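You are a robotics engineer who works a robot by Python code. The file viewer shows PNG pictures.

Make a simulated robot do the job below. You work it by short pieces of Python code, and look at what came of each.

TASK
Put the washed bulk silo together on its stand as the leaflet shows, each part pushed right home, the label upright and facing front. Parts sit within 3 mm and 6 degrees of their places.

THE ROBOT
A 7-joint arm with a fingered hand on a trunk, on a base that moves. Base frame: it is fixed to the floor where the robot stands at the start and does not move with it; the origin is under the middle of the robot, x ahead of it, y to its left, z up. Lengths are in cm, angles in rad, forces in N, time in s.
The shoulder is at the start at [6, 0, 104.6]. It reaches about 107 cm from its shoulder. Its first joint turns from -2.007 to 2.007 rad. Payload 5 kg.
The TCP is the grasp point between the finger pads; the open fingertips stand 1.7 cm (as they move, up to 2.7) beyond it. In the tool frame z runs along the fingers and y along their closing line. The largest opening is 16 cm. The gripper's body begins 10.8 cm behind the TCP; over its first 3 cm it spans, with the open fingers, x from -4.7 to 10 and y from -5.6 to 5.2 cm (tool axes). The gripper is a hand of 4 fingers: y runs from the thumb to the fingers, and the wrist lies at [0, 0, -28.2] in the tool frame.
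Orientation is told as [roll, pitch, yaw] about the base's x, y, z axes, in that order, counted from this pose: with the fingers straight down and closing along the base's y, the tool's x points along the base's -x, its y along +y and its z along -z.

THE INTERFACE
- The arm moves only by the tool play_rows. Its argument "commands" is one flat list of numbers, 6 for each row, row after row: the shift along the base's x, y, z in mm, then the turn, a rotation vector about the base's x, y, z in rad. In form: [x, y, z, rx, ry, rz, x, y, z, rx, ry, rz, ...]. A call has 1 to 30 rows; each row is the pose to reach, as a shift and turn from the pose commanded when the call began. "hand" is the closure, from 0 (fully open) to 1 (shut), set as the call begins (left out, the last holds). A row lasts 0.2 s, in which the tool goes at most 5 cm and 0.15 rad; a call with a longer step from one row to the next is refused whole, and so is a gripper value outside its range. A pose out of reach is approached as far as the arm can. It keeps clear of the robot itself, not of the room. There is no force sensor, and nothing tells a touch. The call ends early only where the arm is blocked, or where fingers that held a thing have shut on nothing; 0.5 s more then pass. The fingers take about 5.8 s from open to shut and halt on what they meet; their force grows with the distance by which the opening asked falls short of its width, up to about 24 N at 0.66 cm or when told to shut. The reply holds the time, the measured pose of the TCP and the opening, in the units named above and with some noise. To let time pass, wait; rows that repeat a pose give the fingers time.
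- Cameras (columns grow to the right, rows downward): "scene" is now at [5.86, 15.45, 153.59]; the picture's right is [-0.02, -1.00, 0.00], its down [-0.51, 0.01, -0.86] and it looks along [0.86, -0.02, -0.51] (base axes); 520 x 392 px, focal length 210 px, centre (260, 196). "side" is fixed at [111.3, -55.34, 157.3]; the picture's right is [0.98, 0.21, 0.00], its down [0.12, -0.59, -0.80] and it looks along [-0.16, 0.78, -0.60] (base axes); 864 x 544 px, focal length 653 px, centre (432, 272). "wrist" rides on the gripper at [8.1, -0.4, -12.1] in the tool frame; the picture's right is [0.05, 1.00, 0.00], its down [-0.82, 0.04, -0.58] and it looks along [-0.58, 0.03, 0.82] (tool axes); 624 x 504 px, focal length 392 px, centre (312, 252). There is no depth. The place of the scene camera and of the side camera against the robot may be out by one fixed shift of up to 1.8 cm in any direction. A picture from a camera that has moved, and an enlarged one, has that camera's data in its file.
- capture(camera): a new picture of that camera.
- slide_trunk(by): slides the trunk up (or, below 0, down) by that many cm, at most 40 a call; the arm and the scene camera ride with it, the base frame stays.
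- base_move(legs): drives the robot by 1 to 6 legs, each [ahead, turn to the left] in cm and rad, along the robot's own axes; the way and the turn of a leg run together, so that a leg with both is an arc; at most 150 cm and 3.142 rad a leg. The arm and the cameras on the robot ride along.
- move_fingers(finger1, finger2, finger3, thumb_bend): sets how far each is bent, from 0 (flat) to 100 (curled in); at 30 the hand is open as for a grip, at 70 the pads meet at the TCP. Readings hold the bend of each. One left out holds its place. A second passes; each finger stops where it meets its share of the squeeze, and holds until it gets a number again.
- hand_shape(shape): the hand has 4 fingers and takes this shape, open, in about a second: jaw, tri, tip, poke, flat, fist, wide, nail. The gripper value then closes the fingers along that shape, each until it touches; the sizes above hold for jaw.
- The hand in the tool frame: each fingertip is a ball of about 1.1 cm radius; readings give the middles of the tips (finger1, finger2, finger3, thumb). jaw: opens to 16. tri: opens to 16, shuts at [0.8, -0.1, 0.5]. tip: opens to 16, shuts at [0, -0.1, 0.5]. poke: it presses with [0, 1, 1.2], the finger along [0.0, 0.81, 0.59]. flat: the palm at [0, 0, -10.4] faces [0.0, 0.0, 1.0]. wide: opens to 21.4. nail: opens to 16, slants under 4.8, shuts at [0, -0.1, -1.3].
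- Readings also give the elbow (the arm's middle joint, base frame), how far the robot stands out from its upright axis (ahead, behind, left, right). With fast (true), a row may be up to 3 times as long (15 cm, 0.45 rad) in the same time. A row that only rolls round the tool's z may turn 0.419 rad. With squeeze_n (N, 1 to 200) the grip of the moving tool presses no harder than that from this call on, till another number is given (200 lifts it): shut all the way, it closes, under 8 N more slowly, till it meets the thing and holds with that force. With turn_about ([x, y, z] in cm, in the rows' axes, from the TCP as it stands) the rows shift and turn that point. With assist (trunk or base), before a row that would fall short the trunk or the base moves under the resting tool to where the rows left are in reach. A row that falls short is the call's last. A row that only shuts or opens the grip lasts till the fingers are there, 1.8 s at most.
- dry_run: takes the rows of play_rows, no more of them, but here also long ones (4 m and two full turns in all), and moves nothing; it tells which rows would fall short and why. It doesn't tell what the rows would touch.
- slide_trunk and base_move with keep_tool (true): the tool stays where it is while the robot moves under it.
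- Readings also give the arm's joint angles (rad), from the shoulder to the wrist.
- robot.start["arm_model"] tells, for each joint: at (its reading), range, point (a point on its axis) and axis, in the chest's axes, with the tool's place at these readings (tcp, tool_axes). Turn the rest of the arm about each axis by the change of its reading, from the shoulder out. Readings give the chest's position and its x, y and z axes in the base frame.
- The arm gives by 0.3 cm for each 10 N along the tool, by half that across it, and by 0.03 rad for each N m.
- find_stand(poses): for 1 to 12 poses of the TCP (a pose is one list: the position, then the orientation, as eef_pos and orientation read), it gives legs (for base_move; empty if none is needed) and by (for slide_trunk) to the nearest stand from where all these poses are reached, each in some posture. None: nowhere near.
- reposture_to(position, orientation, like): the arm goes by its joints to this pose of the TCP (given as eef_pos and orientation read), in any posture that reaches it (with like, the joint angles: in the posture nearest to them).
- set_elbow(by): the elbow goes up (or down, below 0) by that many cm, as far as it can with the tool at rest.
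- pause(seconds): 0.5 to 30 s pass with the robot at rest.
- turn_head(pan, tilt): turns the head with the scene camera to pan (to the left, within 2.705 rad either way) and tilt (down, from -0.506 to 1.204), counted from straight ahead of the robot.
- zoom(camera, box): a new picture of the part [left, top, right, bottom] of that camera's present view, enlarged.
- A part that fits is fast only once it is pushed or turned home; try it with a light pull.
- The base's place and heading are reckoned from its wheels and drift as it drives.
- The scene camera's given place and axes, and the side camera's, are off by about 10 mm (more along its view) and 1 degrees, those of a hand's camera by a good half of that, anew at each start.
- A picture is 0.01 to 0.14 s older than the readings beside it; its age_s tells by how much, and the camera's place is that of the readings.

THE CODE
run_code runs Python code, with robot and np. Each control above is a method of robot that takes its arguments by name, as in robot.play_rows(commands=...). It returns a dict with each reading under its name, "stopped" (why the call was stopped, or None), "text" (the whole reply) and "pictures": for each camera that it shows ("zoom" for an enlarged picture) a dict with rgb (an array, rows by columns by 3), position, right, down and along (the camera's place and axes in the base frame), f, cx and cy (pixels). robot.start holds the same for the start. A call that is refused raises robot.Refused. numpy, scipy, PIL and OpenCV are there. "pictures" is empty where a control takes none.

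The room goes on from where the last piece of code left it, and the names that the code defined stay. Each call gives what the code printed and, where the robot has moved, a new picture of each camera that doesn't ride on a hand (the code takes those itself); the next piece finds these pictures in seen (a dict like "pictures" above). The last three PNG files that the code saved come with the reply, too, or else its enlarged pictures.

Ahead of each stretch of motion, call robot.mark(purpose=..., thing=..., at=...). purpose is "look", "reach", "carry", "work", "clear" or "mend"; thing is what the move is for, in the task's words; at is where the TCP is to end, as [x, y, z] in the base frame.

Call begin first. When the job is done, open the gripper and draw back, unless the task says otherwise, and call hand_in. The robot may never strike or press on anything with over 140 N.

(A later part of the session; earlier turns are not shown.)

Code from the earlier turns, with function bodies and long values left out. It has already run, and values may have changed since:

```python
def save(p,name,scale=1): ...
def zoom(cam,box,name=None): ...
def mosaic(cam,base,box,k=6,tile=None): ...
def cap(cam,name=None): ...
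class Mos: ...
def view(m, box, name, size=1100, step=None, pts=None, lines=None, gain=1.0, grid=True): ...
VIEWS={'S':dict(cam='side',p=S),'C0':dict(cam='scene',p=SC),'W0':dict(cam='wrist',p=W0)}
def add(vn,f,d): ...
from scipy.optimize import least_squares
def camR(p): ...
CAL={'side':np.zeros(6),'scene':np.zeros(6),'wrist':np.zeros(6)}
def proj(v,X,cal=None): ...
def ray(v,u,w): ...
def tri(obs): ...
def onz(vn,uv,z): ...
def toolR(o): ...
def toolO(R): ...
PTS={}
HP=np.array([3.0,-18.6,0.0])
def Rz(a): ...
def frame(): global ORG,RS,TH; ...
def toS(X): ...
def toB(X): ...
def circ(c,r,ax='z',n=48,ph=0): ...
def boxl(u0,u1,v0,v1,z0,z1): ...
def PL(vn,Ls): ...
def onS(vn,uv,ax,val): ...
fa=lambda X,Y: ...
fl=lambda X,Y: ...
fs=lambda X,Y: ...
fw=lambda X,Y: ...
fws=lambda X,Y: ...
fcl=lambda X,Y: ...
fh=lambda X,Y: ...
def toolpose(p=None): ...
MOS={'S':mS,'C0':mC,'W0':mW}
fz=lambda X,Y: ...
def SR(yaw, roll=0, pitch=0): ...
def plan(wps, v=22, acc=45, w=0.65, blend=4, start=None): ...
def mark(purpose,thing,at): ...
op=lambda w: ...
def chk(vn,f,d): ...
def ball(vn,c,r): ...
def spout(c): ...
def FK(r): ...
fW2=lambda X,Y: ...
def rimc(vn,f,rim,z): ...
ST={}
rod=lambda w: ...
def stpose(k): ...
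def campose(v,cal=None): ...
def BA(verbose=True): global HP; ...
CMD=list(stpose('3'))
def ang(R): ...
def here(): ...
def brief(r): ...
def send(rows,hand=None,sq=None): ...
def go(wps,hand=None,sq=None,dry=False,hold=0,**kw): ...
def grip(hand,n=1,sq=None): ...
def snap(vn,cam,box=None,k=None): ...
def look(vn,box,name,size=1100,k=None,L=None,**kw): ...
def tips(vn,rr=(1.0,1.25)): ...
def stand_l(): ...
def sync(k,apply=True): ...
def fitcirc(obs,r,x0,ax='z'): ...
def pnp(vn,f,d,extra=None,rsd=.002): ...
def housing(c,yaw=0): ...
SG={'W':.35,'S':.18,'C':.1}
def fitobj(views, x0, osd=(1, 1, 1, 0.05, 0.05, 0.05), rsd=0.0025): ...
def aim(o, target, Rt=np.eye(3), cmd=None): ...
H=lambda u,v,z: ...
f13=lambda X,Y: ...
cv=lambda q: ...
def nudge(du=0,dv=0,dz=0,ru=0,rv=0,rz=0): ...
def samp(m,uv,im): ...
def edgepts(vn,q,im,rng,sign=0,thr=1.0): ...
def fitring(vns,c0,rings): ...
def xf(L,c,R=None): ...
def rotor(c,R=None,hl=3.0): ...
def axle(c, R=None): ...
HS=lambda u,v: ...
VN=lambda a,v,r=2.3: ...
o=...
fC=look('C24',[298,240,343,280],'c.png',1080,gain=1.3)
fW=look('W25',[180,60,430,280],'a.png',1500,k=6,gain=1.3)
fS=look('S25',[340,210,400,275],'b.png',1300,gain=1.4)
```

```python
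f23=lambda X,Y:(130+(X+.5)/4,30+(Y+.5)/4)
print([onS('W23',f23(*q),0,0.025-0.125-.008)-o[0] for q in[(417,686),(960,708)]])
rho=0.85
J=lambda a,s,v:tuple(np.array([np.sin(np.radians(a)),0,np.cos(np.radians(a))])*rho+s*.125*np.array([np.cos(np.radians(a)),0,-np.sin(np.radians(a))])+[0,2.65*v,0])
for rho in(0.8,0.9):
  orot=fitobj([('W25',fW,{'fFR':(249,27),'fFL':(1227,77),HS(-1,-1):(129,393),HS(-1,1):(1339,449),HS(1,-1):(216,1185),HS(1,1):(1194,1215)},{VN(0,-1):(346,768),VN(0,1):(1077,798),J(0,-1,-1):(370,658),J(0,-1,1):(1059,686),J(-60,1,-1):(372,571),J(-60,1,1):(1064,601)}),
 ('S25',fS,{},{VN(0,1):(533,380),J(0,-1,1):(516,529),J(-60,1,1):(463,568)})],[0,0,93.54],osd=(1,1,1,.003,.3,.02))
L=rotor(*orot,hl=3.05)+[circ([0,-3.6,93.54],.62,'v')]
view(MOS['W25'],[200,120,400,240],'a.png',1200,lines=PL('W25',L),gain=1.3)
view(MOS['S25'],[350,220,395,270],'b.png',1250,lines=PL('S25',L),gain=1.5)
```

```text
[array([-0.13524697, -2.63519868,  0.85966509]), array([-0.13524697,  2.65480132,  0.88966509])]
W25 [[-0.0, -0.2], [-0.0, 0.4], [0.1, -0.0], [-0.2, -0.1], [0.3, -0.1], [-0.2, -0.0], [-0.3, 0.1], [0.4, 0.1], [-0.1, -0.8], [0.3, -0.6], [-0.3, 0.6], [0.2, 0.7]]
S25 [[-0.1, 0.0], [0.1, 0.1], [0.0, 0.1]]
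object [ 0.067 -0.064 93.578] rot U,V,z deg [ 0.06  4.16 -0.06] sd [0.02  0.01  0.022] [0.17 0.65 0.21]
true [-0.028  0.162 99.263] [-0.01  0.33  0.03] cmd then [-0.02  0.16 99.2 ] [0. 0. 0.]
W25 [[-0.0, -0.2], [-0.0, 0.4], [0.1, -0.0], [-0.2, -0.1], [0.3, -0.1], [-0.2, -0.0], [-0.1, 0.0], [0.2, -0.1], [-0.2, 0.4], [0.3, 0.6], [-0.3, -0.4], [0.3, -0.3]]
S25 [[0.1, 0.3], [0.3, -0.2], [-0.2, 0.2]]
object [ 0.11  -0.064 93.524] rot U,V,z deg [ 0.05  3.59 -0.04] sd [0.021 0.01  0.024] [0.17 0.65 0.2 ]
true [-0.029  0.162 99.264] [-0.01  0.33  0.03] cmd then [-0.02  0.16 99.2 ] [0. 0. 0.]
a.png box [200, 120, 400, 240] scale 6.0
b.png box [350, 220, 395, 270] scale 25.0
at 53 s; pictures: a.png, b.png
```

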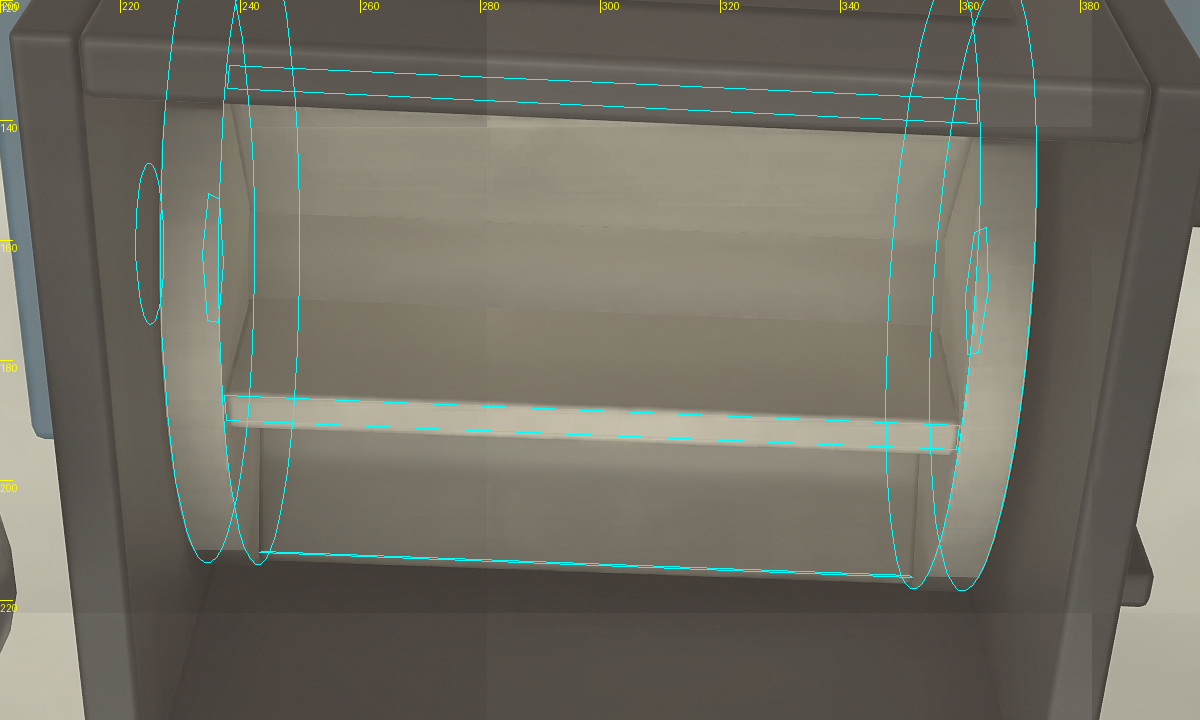

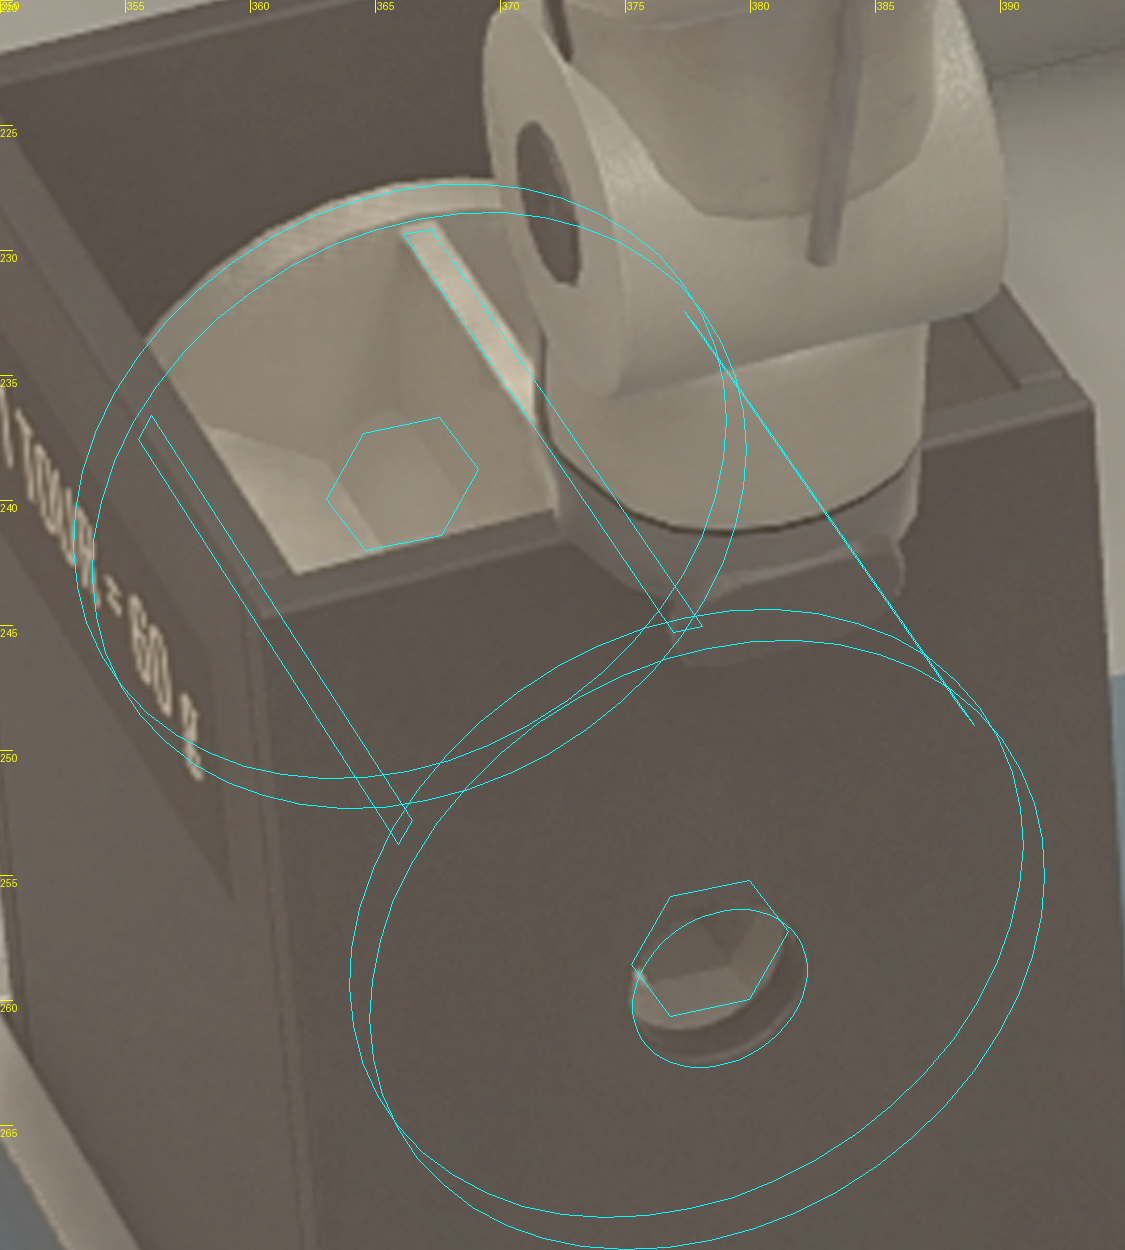

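```python
f1=view(MOS['W21'],[325,262,380,305],'a.png',1100,gain=1.3)
f2=view(MOS['W13'],[180,305,320,360],'b.png',1400,gain=1.0)
f3=look('S25',[410,360,470,440],'c.png',1280,gain=1.3)
```

```text
a.png box [325, 262, 380, 305] scale 20.0
b.png box [180, 305, 320, 360] scale 10.0
c.png box [410, 360, 470, 440] scale 16.0
at 53 s; pictures: a.png, b.png, c.png
```

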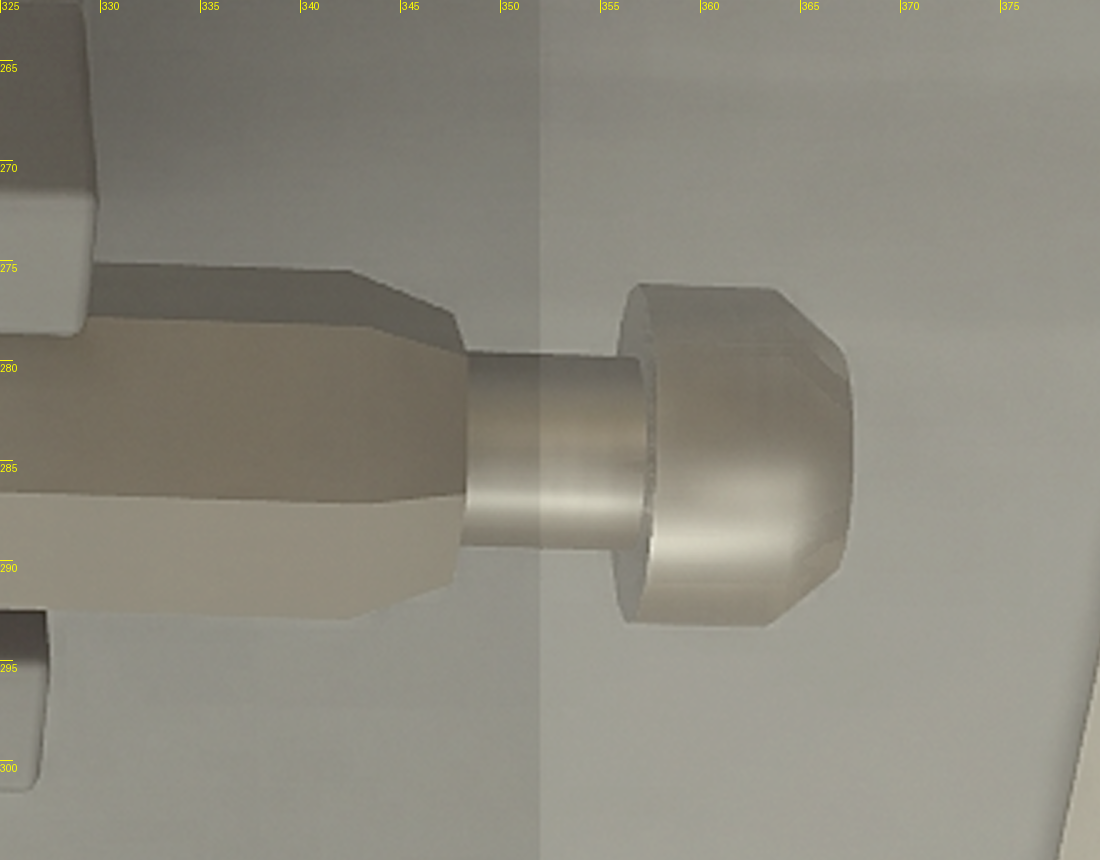

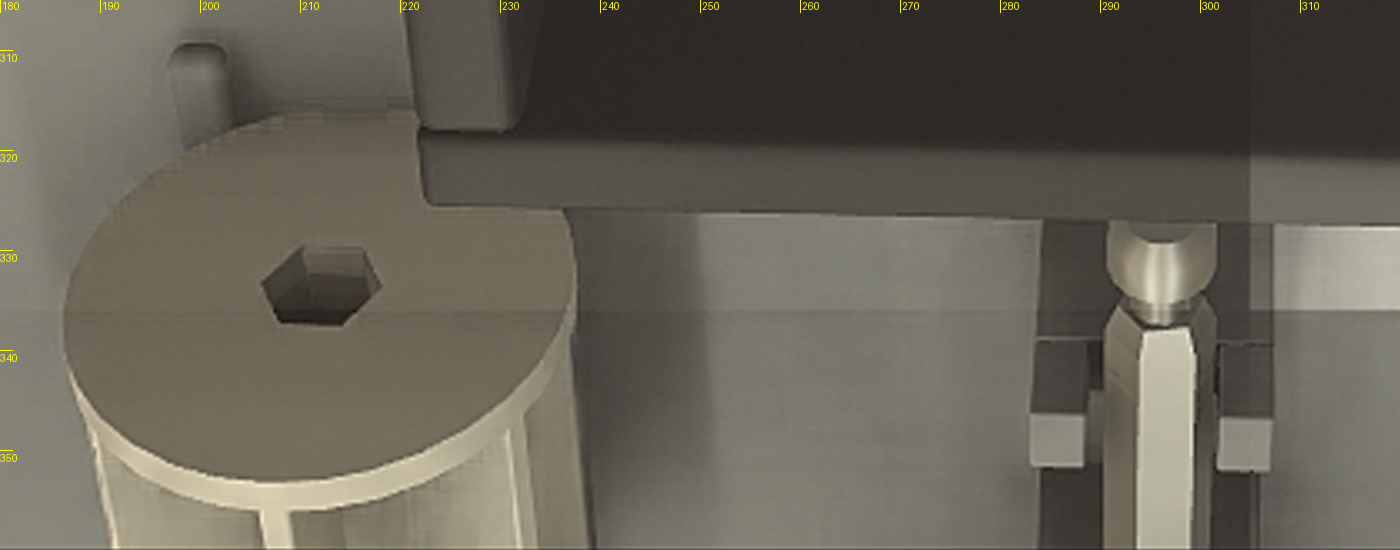

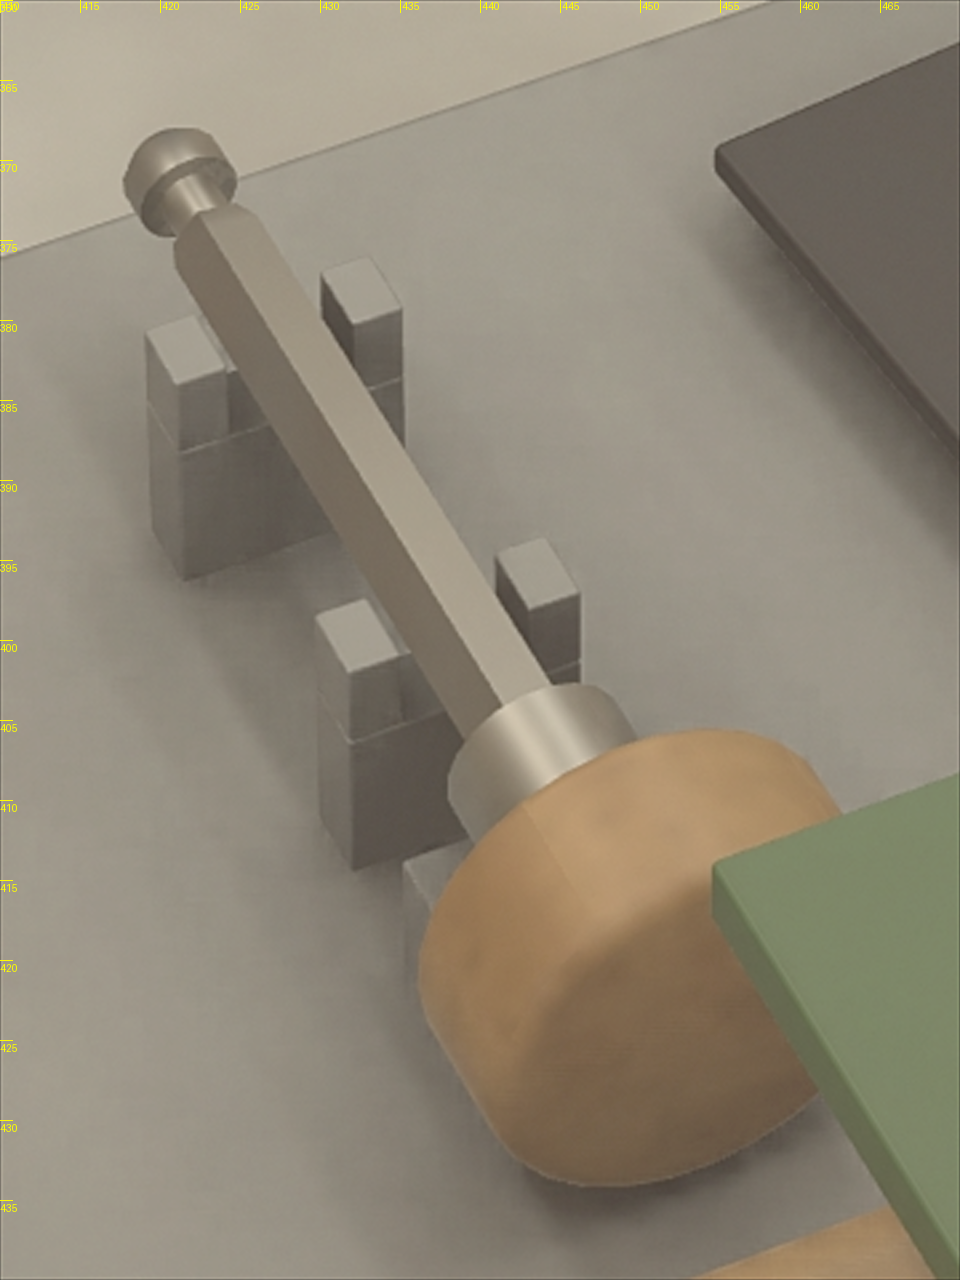

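```python
sync('25')
f21=lambda X,Y:((X+.5)/2.5,(Y+.5)/2.5)
print('lid handle',toS(tri([('W21',*f21(598,1009)),('W0',*fw(815,778))])),toS(tri([('W21',*f21(732,1005)),('W0',*fw(912,727))])))
print('head back centre',toS(tri([('W21',*f1(634,453)),('S25',*f3(188,198))])))
kc=np.array([0,-31.3,83.05]); Rk=SR(-90,0,-15)
tk=kc-RS.T@Rk@np.array([0,-.12,.48]); print(tk)
mark('reach','axle',tk)
wp=[([0,0,103.5],None),([0,-22,102],SR(-70,0,-10)),(tk+[0,0,11],Rk),(tk+[0,0,5],None)]
r=go(wp,hand=op(6),w=0.7)
fW=look('W26',[0,0,624,504],'a.png',1560,step=50,gain=1.1)
fS=look('S26',[340,250,500,450],'b.png',1200)
```

```text
true [-0.029  0.162 99.264] [-0.01  0.33  0.03] cmd then [-0.02  0.16 99.2 ] [0. 0. 0.]
lid handle [ 11.98338303 -28.60749174  83.61696261] [ 11.59680526 -24.46484139  83.58726899]
head back centre [  0.03000157 -20.86292931  82.98764197]
[ -0.00832204 -31.3         83.54470268]
16 rows {'stopped': None, 'clock': 56.4, 'opening': 6.08, 'bend': [3.0, 55.0, 4.0, 55.0], 'fingertips': [[3.02, 12.2, -1.14], [0.02, 3.98, 0.55], [-3.07, 12.11, -1.09], [-0.01, -4.26, 0.38]], 'joint angles': [0.522, 0.6, -0.281, 1.588, 0.201, 0.97, -1.29], 'chest position': [30.94, 2.89, 104.67]}
CMD [ -0.008 -31.3    88.545] [-90.  -0. -15.]  read [  0.094 -31.409  88.45 ] [-89.76   0.24 -14.72]
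a.png box [0, 0, 624, 504] scale 2.5
b.png box [340, 250, 500, 450] scale 6.0
at 56 s; pictures: scene, side, a.png, b.png
```

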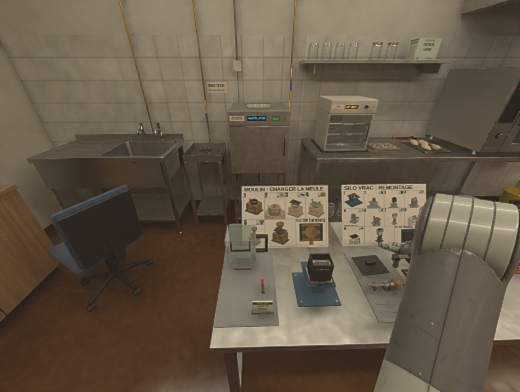

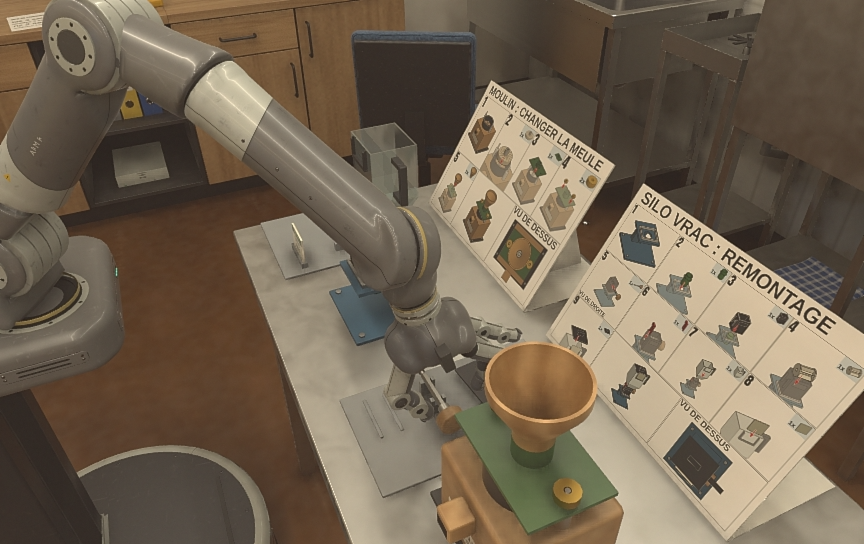

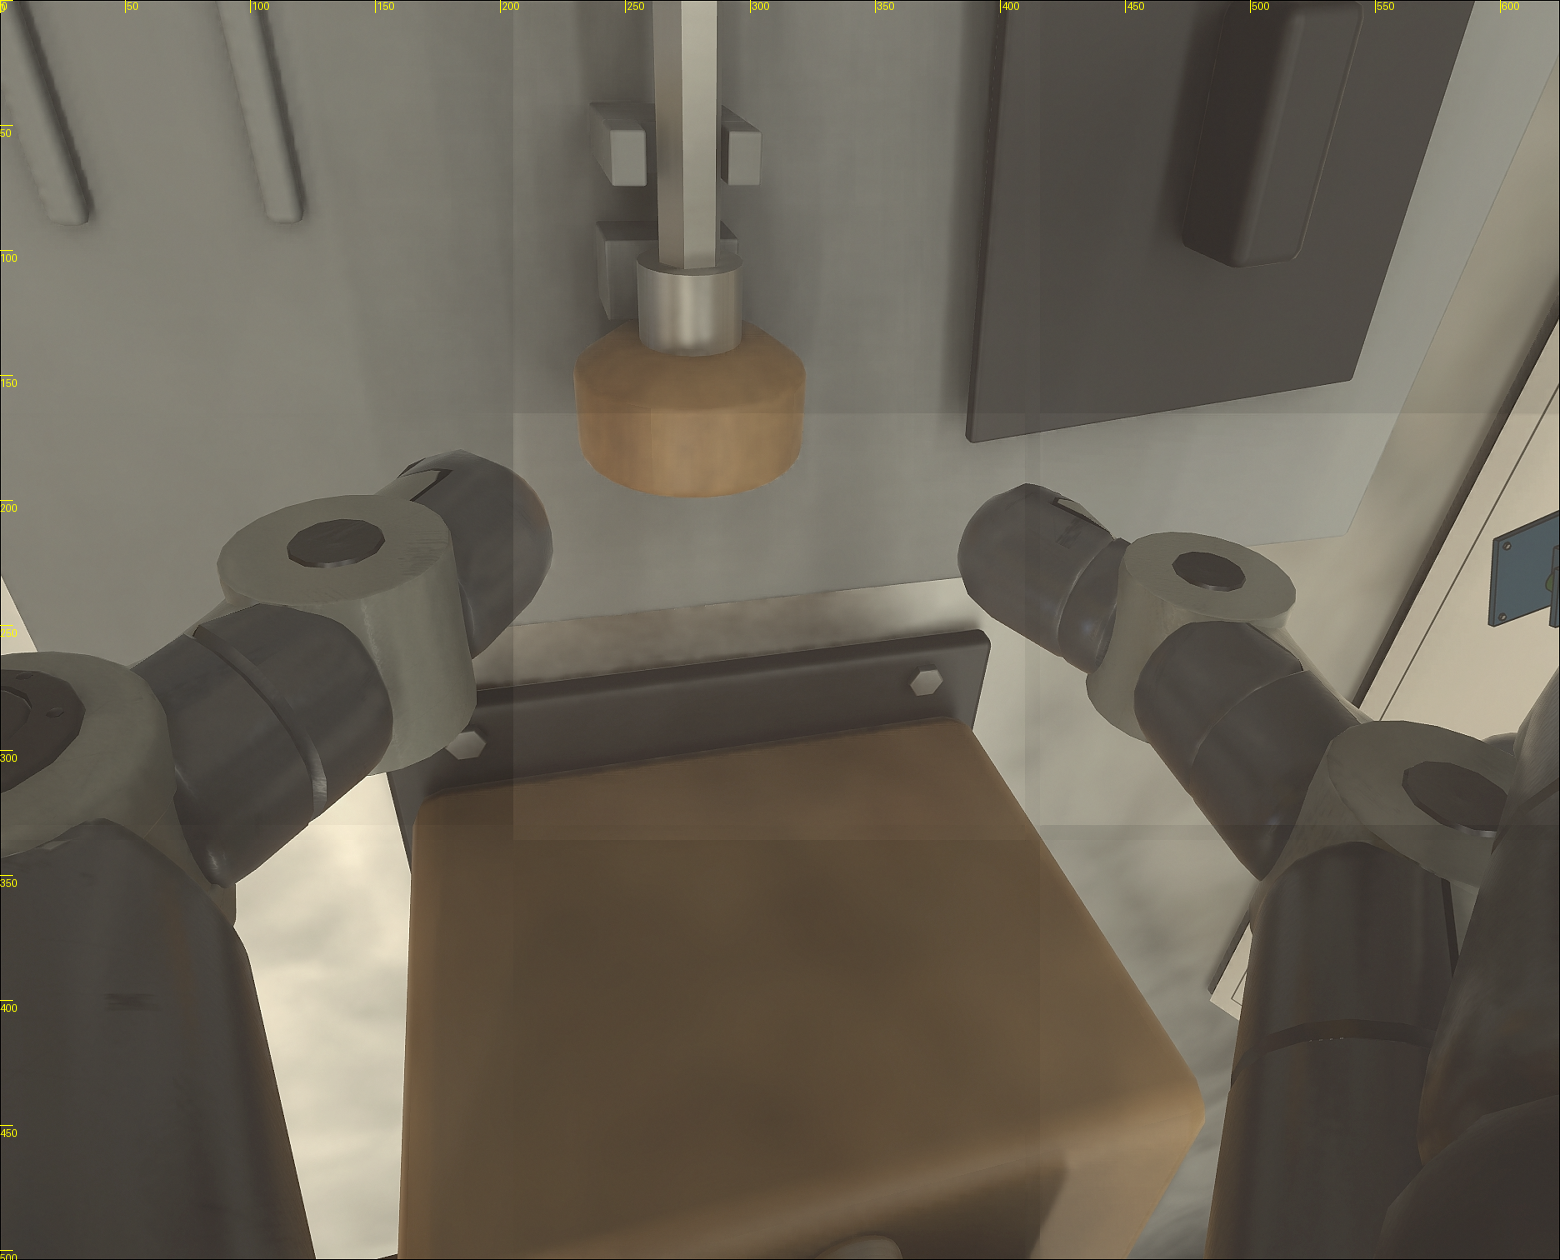

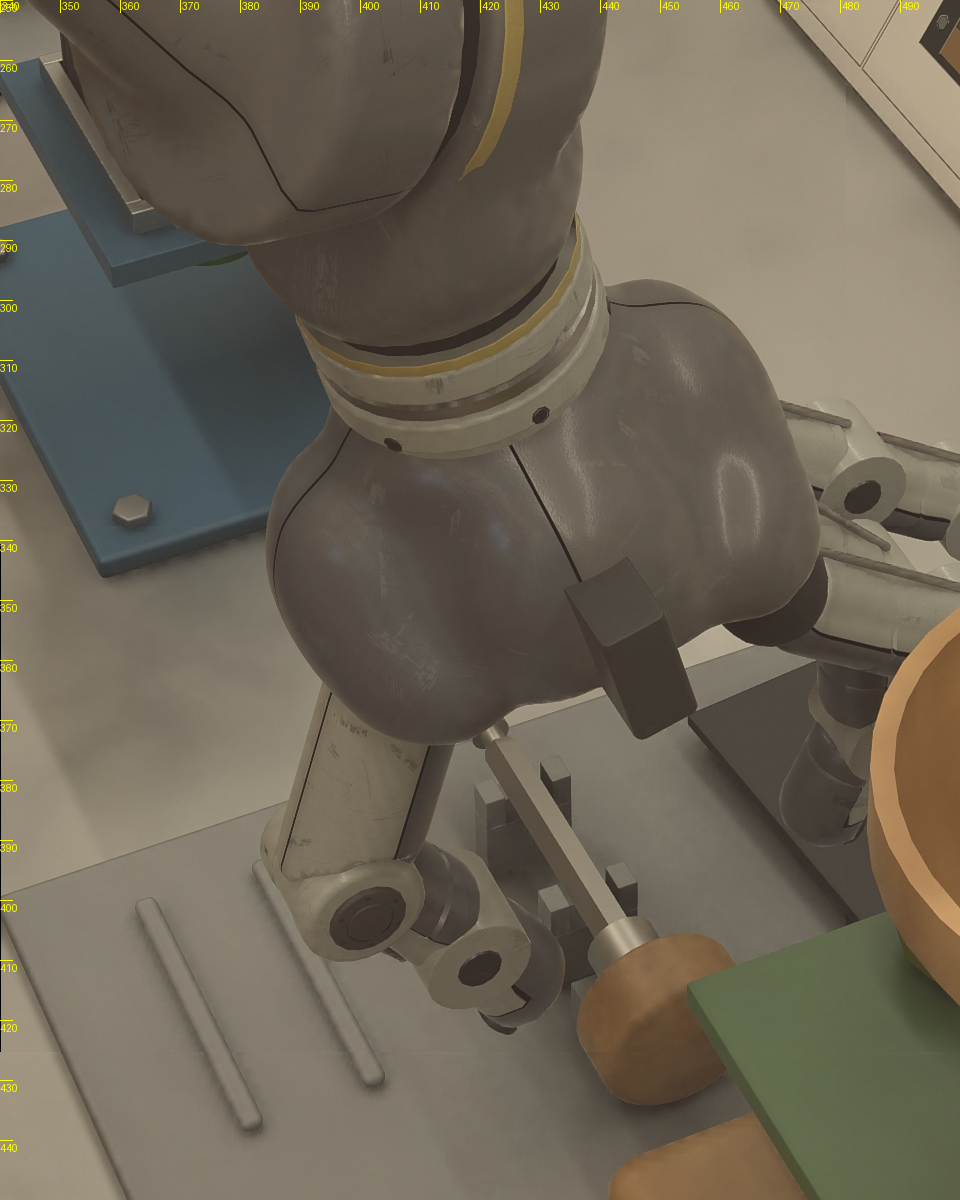

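```python
d=dict(mb0=(464,745),mb1=(926,683),ax2F=(629,157),ax2B=(745,158),lidFR=(971,443),lidBR=(1353,380),rtBR=(1347,535))
add('W26',fW,d); add('S26',fS,{'@s-120':(393,445),'@s180':(541,415)})
ST['26']['Pr']=(ST['26']['Pr']+ST['26']['cmd'][0])/2
BA(False); print(CAL,ORG,np.degrees(TH),PTS['tFL'][2]); sync('26'); chk('W26',fW,d)
def axle(c,R=None):
    L=[circ([0,v,0],r,'v') for v,r in[(0,.9),(-1.4,.9),(-1.9,2.05),(-3.6,2.05),(7.25,.3),(7.78,.3),(7.78,.51),(8.2,.51),(8.42,.31)]]
    h0=circ([0,0,0],.53,'v',6,np.pi/6); L+=[h0,h0+[0,6.95,0]]+[[q,q+[0,6.95,0]] for q in h0[:6]]
    return xf(L,c,R)
ac=np.array([0.015,-28.64,82.98]); L=axle(ac)
view(MOS['W21'],[150,235,380,325],'a.png',1380,lines=PL('W21',L),gain=1.2)
look('W26',[215,0,345,210],'b.png',1050,k=6,L=L)
view(MOS['S25'],[410,360,470,440],'c.png',960,lines=PL('S25',L))
```

```text
{'side': array([-0.40233627,  1.12832163, -1.2325073 , -0.00032322, -0.00185561,  0.01369924]), 'scene': array([ 0.28754128,  0.05511416, -0.36902087,  0.01176589,  0.0030593 ,  0.00315981]), 'wrist': array([ 0.01069079,  0.42970588,  0.40401534, -0.00770689,  0.01023601,  0.00566053])} [82.17485593 30.20141597  0.        ] 35.795161549271995 88.76812947719488
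true [  0.069 -31.477  88.384] [-89.84   0.15 -14.78] cmd then [ -0.013 -31.321  88.545] [-90.01  -0.   -15.  ]
mb0 [0.05 0.06]; mb1 [0.06 0.03]; ax2F [-0.03 -0.05]; ax2B [0.2  0.13]; lidFR [-0.26 -0.21]; lidBR [-0.06  0.04]; rtBR [ 0.3  -0.09]; 
a.png box [150, 235, 380, 325] scale 6.0
b.png box [215, 0, 345, 210] scale 5.0
c.png box [410, 360, 470, 440] scale 12.0
at 56 s; pictures: a.png, b.png, c.png
```

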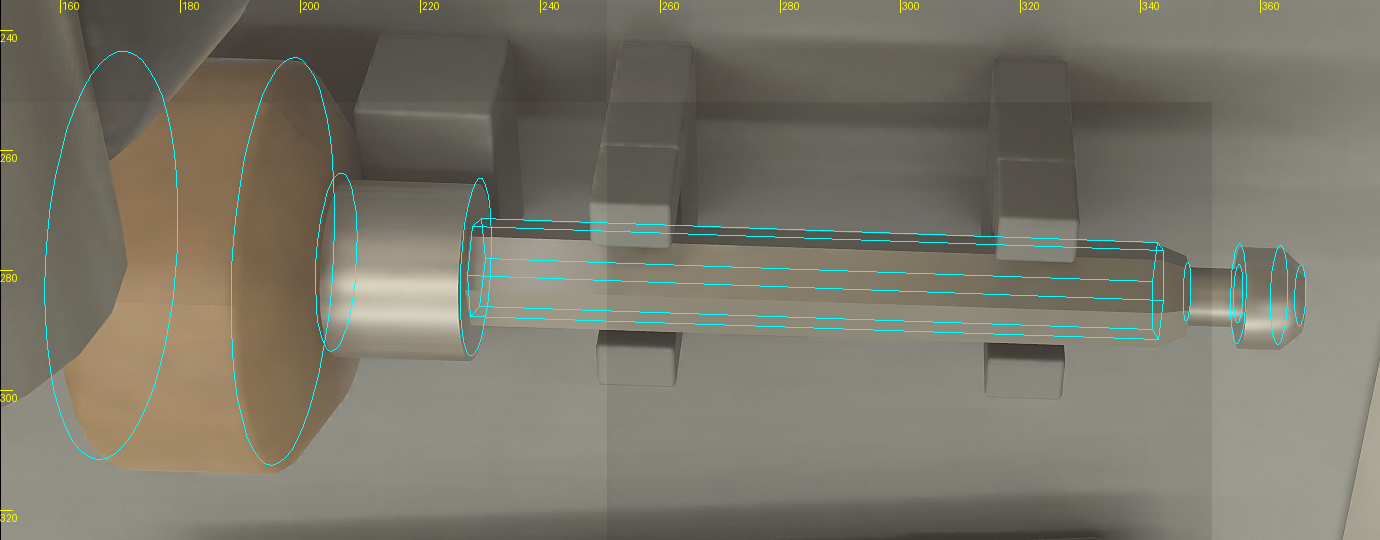

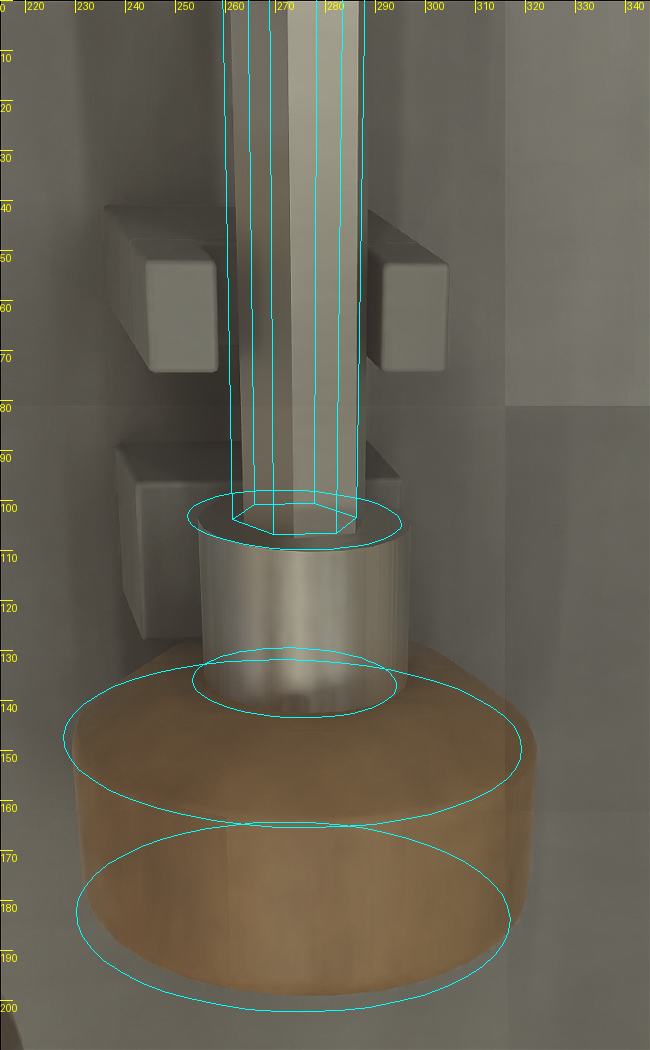

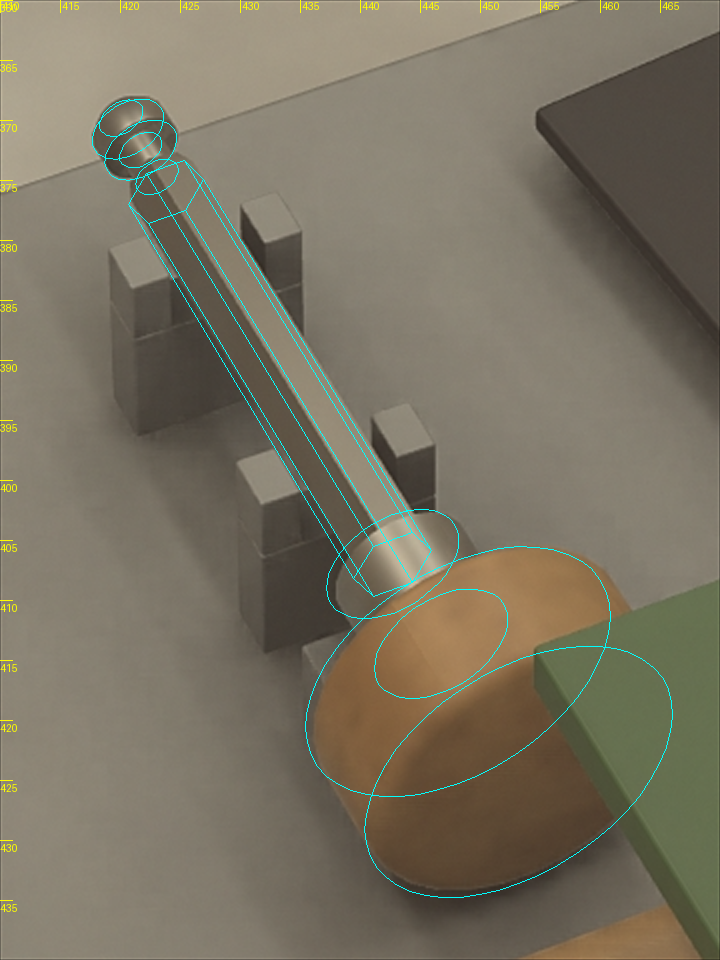

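```python
ZP=np.mean([PTS[n][2] for n in('tFL','tFR','tBL','tBR')]); print(ZP)
HS=lambda u,v:(2.89*u,3.59*v,round(ZP+8.6,3))
def pdist(q,x):
    a=q[:-1];b=q[1:];d=b-a; t=np.clip(((x-a)*d).sum(1)/(d*d).sum(1),0,1); e=x-(a+t[:,None]*d); i=(e*e).sum(1).argmin()
    return np.linalg.norm(e[i])*np.sign(d[i,0]*e[i,1]-d[i,1]*e[i,0])
def fitobj(views,x0,osd=(1,1,1,.05,.05,.05),rsd=.0025,quiet=False):
    x0=np.r_[x0,np.zeros(6-len(x0))]
    fr=[v for v in views if v[0][0]!='S' and v[2]]
    vs=[(ST[v[0][1:]] if v[0][0]=='W' else VIEWS[v[0]]) for v in fr]
    pr=[np.zeros(6) if v[0][0]=='W' else VIEWS['C5']['d'].copy() for v in fr]
    sds=[[.15]*3+[rsd]*3 if v[0][0]=='W' else [.15]*3+[.003]*3 for v in fr]
    def res(x,rep=False):
        r=[(x[:6]-x0)/osd]; Ro=rod(x[3:6])
        for i,v in enumerate(vs): v['d']=x[6+6*i:12+6*i].copy(); r.append((v['d']-pr[i])/sds[i])
        for vw in views:
            vn,f,st,ob=vw[:4]; e=[]
            if st or ob:
                X=[]
                for n in st:
                    if isinstance(n,str) and n[0]=='@':
                        a=np.radians(float(n[2:]))+HP[2]; P,Rt=stpose(vn[1:]); X.append(P+Rt@[HP[0]*np.cos(a),HP[0]*np.sin(a),HP[1]])
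                    else: X.append(PTS[n] if isinstance(n,str) else toB(n))
                X+=[toB(x[:3]+Ro@np.array(q)) for q in ob]
                uv=np.array([f(*q) for q in list(st.values())+list(ob.values())])
                e=list((proj(VIEWS[vn],np.array(X))-uv).ravel())
            for cv_,pp in (vw[4] if len(vw)>4 else []):
                q=proj(VIEWS[vn],toB(np.array(cv_)@Ro.T+x[:3])); e+=[pdist(q,np.array(f(*p))) for p in pp]
            for cv_,pp in (vw[5] if len(vw)>5 else []):
                q=proj(VIEWS[vn],toB(np.array(cv_))); e+=[pdist(q,np.array(f(*p))) for p in pp]
            r.append(np.array(e)/SG[vn[0]])
            if rep: print(vn,np.round(e,1).tolist())
        return np.concatenate(r)
    s=least_squares(res,np.concatenate([x0]+pr),x_scale='jac',loss='soft_l1',f_scale=2); res(s.x,not quiet)
    sd=np.sqrt(np.diag(np.linalg.pinv(s.jac.T@s.jac)))
    print('object',s.x[:3].round(3),'rot U,V,z deg',np.degrees(s.x[3:6]).round(2),'sd',sd[:3].round(3),np.degrees(sd[3:6]).round(2))
    for v in fr:
        if v[0][0]=='W': sync(v[0][1:],False)
    return s.x[:3],rod(s.x[3:6])
HE=lambda a:[[.53*np.sin(np.radians(a)),v,.53*np.cos(np.radians(a))] for v in(-.5,7.2)]
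CV=lambda v,r:circ([0,v,0],r,'v',96)
fb=lambda X,Y:(215+(X+.5)/5,(Y+.5)/5)
fa21=lambda X,Y:(150+(X+.5)/6,235+(Y+.5)/6)
oa=fitobj([('W26',fb,{},{},[(HE(-90),[(230,5),(244,520)]),(HE(-30),[(288,5),(293,530)]),(HE(30),[(358,5),(355,530)]),(CV(0,.9),[(198,522),(410,524),(305,551)])]),
 ('W21',f1,{},{},[(HE(-150),[(100,262),(340,270)]),(HE(-90),[(100,317),(360,327)]),(HE(-30),[(10,493),(360,504)]),(HE(30),[(60,611),(340,619)]),(CV(7.78,.51),[(640,284),(628,623),(657,450)])]),
 ('S25',f3,{},{},[(HE(-30),[(203,222),(503,706)]),(HE(30),[(250,213),(551,684)]),(HE(-90),[(175,265),(462,735)]),(CV(0,.9),[(448,785),(500,712),(570,683)])])],[0.1,-28.6,83,0,.1,0],osd=(1,1,1,.05,.3,.05))
print('knob centre',oa[0]+oa[1]@[0,-2.65,0])
```

```text
88.76288317631247
W26 [-0.2, -0.2, 0.1, -0.3, 0.4, 0.3, 0.2, 0.1, 0.1]
W21 [-0.1, -0.1, -0.2, -0.2, 0.1, -0.1, 0.3, 0.2, -0.3, -0.1, -0.3]
S25 [0.0, -0.0, -0.1, 0.1, 0.1, -0.0, 0.1, 0.2, -0.0]
object [  0.11  -28.649  82.905] rot U,V,z deg [ 1.27 10.    1.08] sd [0.009 0.01  0.024] [0.28 1.14 0.2 ]
knob centre [  0.1546252  -31.29816075  82.842185  ]
at 56 s; pictures: none, as the robot has not moved
```

```python
kc=oa[0]+oa[1]@[0,-2.65,0]+[0,0,.02]; Rk=RS@Rz(np.radians(1))@rod([np.radians(1),0,0])@RS.T@SR(-90,0,-15)
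tk=kc-RS.T@Rk@np.array([0,-.15,.48]); print(tk)
r=go([(tk,Rk)],v=10,hand=op(5.0))
r=grip(1,4,sq=24)
fW=look('W27',[0,0,624,400],'a.png',1560,step=50,gain=1.1)
fS=look('S27',[390,350,490,450],'b.png',1000,L=axle(*oa))
```

```text
[  0.17543083 -31.30656818  83.36457572]
4 rows {'stopped': None, 'clock': 57.6, 'opening': 5.04, 'bend': [7.0, 58.0, 1.0, 57.0], 'fingertips': [[3.05, 11.69, -0.8], [-0.01, 3.48, 0.6], [-3.05, 12.55, -1.51], [-0.04, -3.78, 0.41]], 'joint angles': [0.553, 0.665, -0.239, 1.614, 0.272, 0.869, -1.318], 'chest position': [30.94, 2.89, 104.67]}
CMD [  0.175 -31.307  83.365] [-89.29   1.22 -14.98]  read [  0.111 -31.126  83.52 ] [-89.42   0.93 -15.12]
4 rows {'stopped': None, 'clock': 59.7, 'opening': 3.64, 'bend': [22.0, 62.0, 25.0, 61.0], 'fingertips': [[2.92, 10.1, 0.25], [-0.05, 2.74, 0.62], [-2.98, 9.61, 0.38], [-0.01, -3.04, 0.37]], 'joint angles': [0.555, 0.667, -0.237, 1.616, 0.274, 0.867, -1.319], 'chest position': [30.95, 2.88, 104.67]}
CMD [  0.175 -31.307  83.365] [-89.29   1.22 -14.98]  read [  0.03  -31.067  83.32 ] [-89.42   0.93 -15.12]
a.png box [0, 0, 624, 400] scale 2.5
b.png box [390, 350, 490, 450] scale 10.0
at 60 s; pictures: scene, side, a.png, b.png
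```

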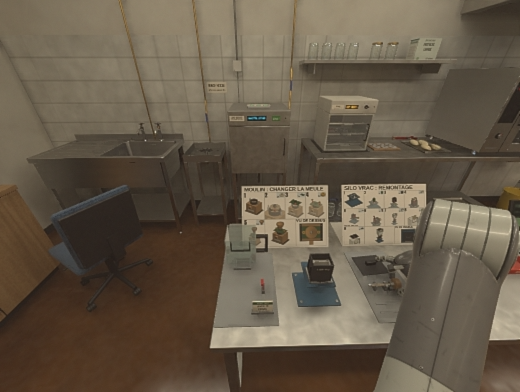

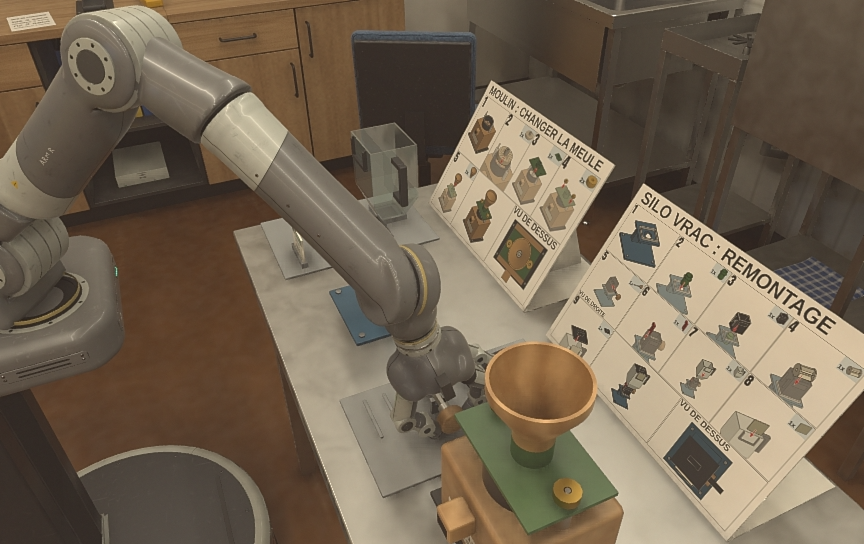

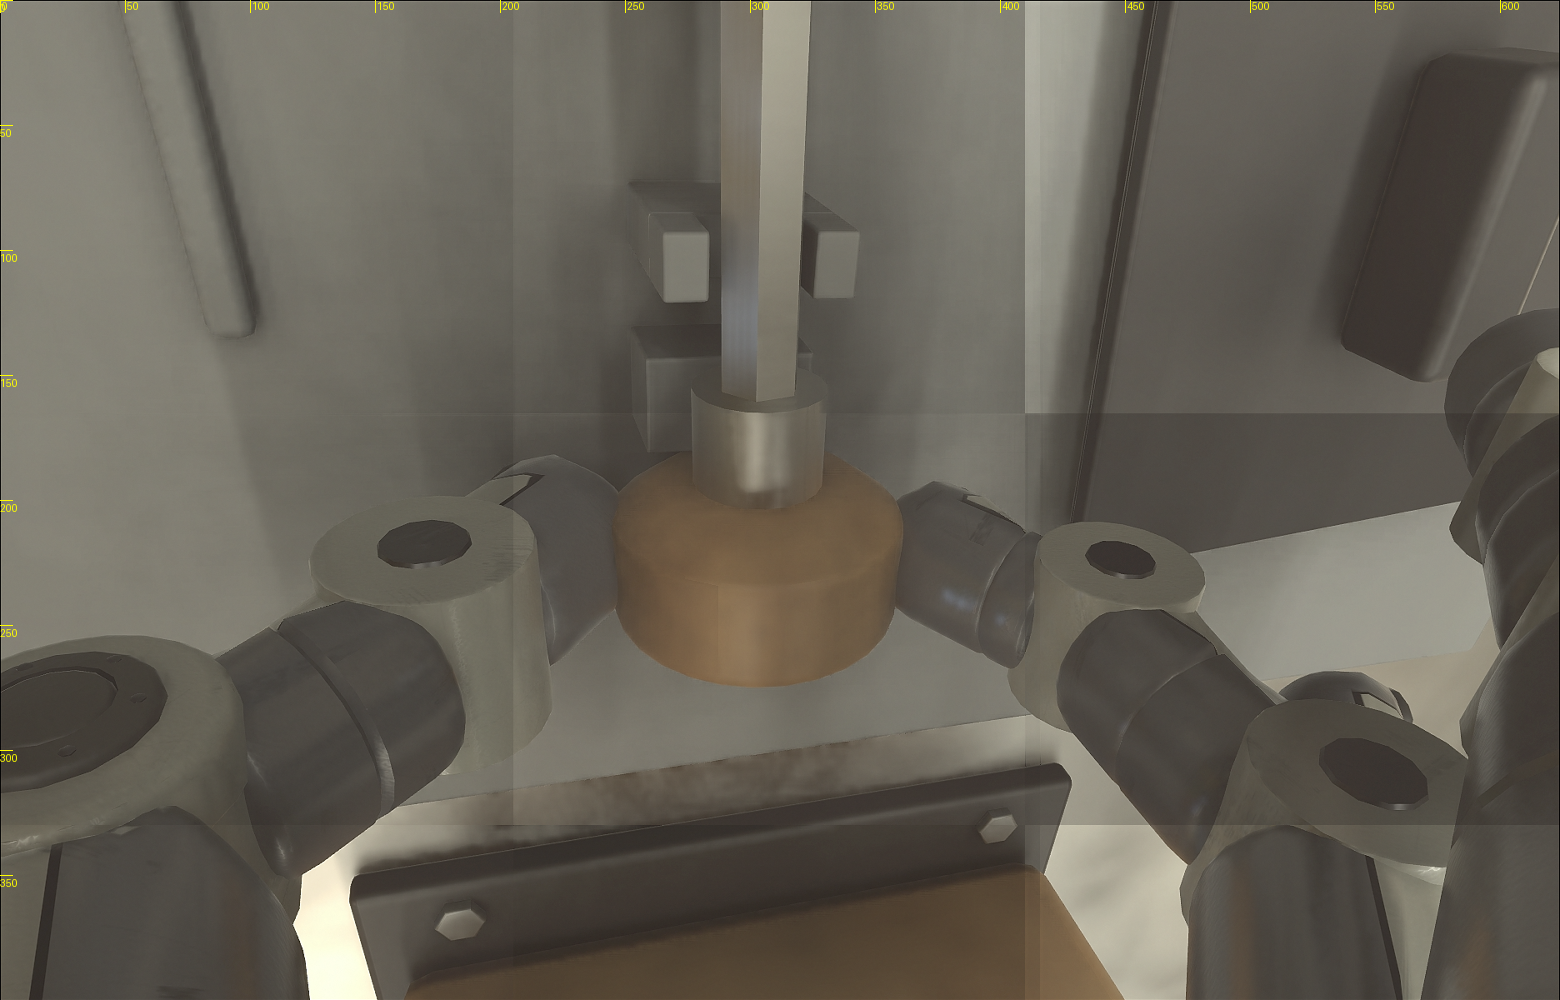

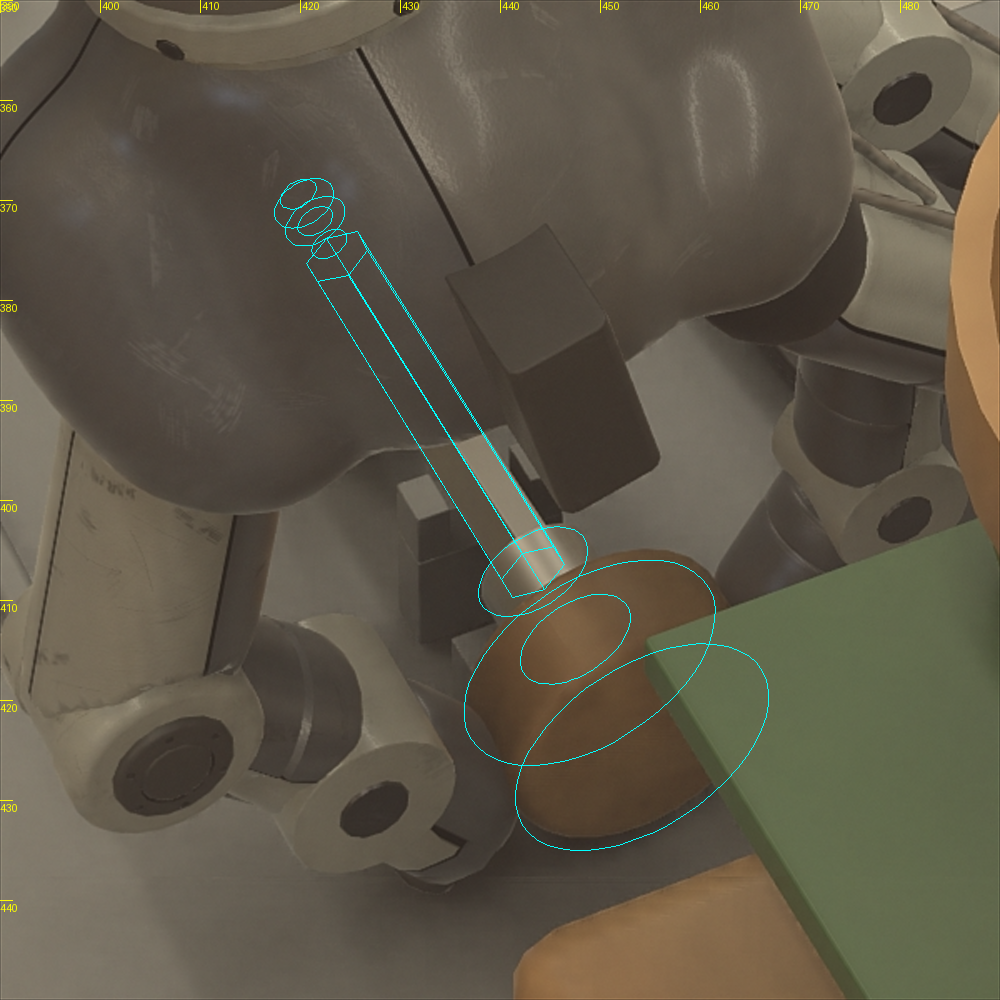

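```python
oa=(np.array([0.11,-28.62,82.98]),rod(np.radians([0.5,10,1.08])))
ZA=ZP+4.81; Rr4=rod(np.radians([0,3.9,0]))
a=aim(oa,[0.04,-14.3,ZA],Rr4); c=toS(CMD[0])
mark('carry','axle',aim(oa,[0.04,-3.6,ZA],Rr4)[0])
r=go([(c+[0,0,7.5],None,12),(a[0]+[0,-4,0],a[1]),a],v=15)
L=axle([0.04,-14.3,ZA],Rr4)
fW=look('W28',[0,0,624,504],'a.png',1560,step=50,gain=1.1)
fS=look('S28',[335,165,435,305],'b.png',1400,gain=1.3)
fC=look('C28',[298,245,373,295],'c.png',1500,gain=1.3)
```

```text
10 rows {'stopped': None, 'clock': 62.3, 'opening': 3.64, 'bend': [27.0, 62.0, 27.0, 61.0], 'fingertips': [[3.08, 9.36, 0.48], [-0.05, 2.74, 0.62], [-2.96, 9.45, 0.51], [-0.01, -3.04, 0.37]], 'joint angles': [0.342, 0.281, -0.23, 1.934, 0.236, 0.773, -1.065], 'chest position': [30.95, 2.89, 104.67]}
CMD [  0.013 -16.983  93.985] [-90.14   0.39 -21.1 ]  read [  0.038 -16.796  94.16 ] [-90.15   0.56 -21.26]
a.png box [0, 0, 624, 504] scale 2.5
b.png box [335, 165, 435, 305] scale 10.0
c.png box [298, 245, 373, 295] scale 20.0
at 62 s; pictures: scene, side, a.png, b.png, c.png
```

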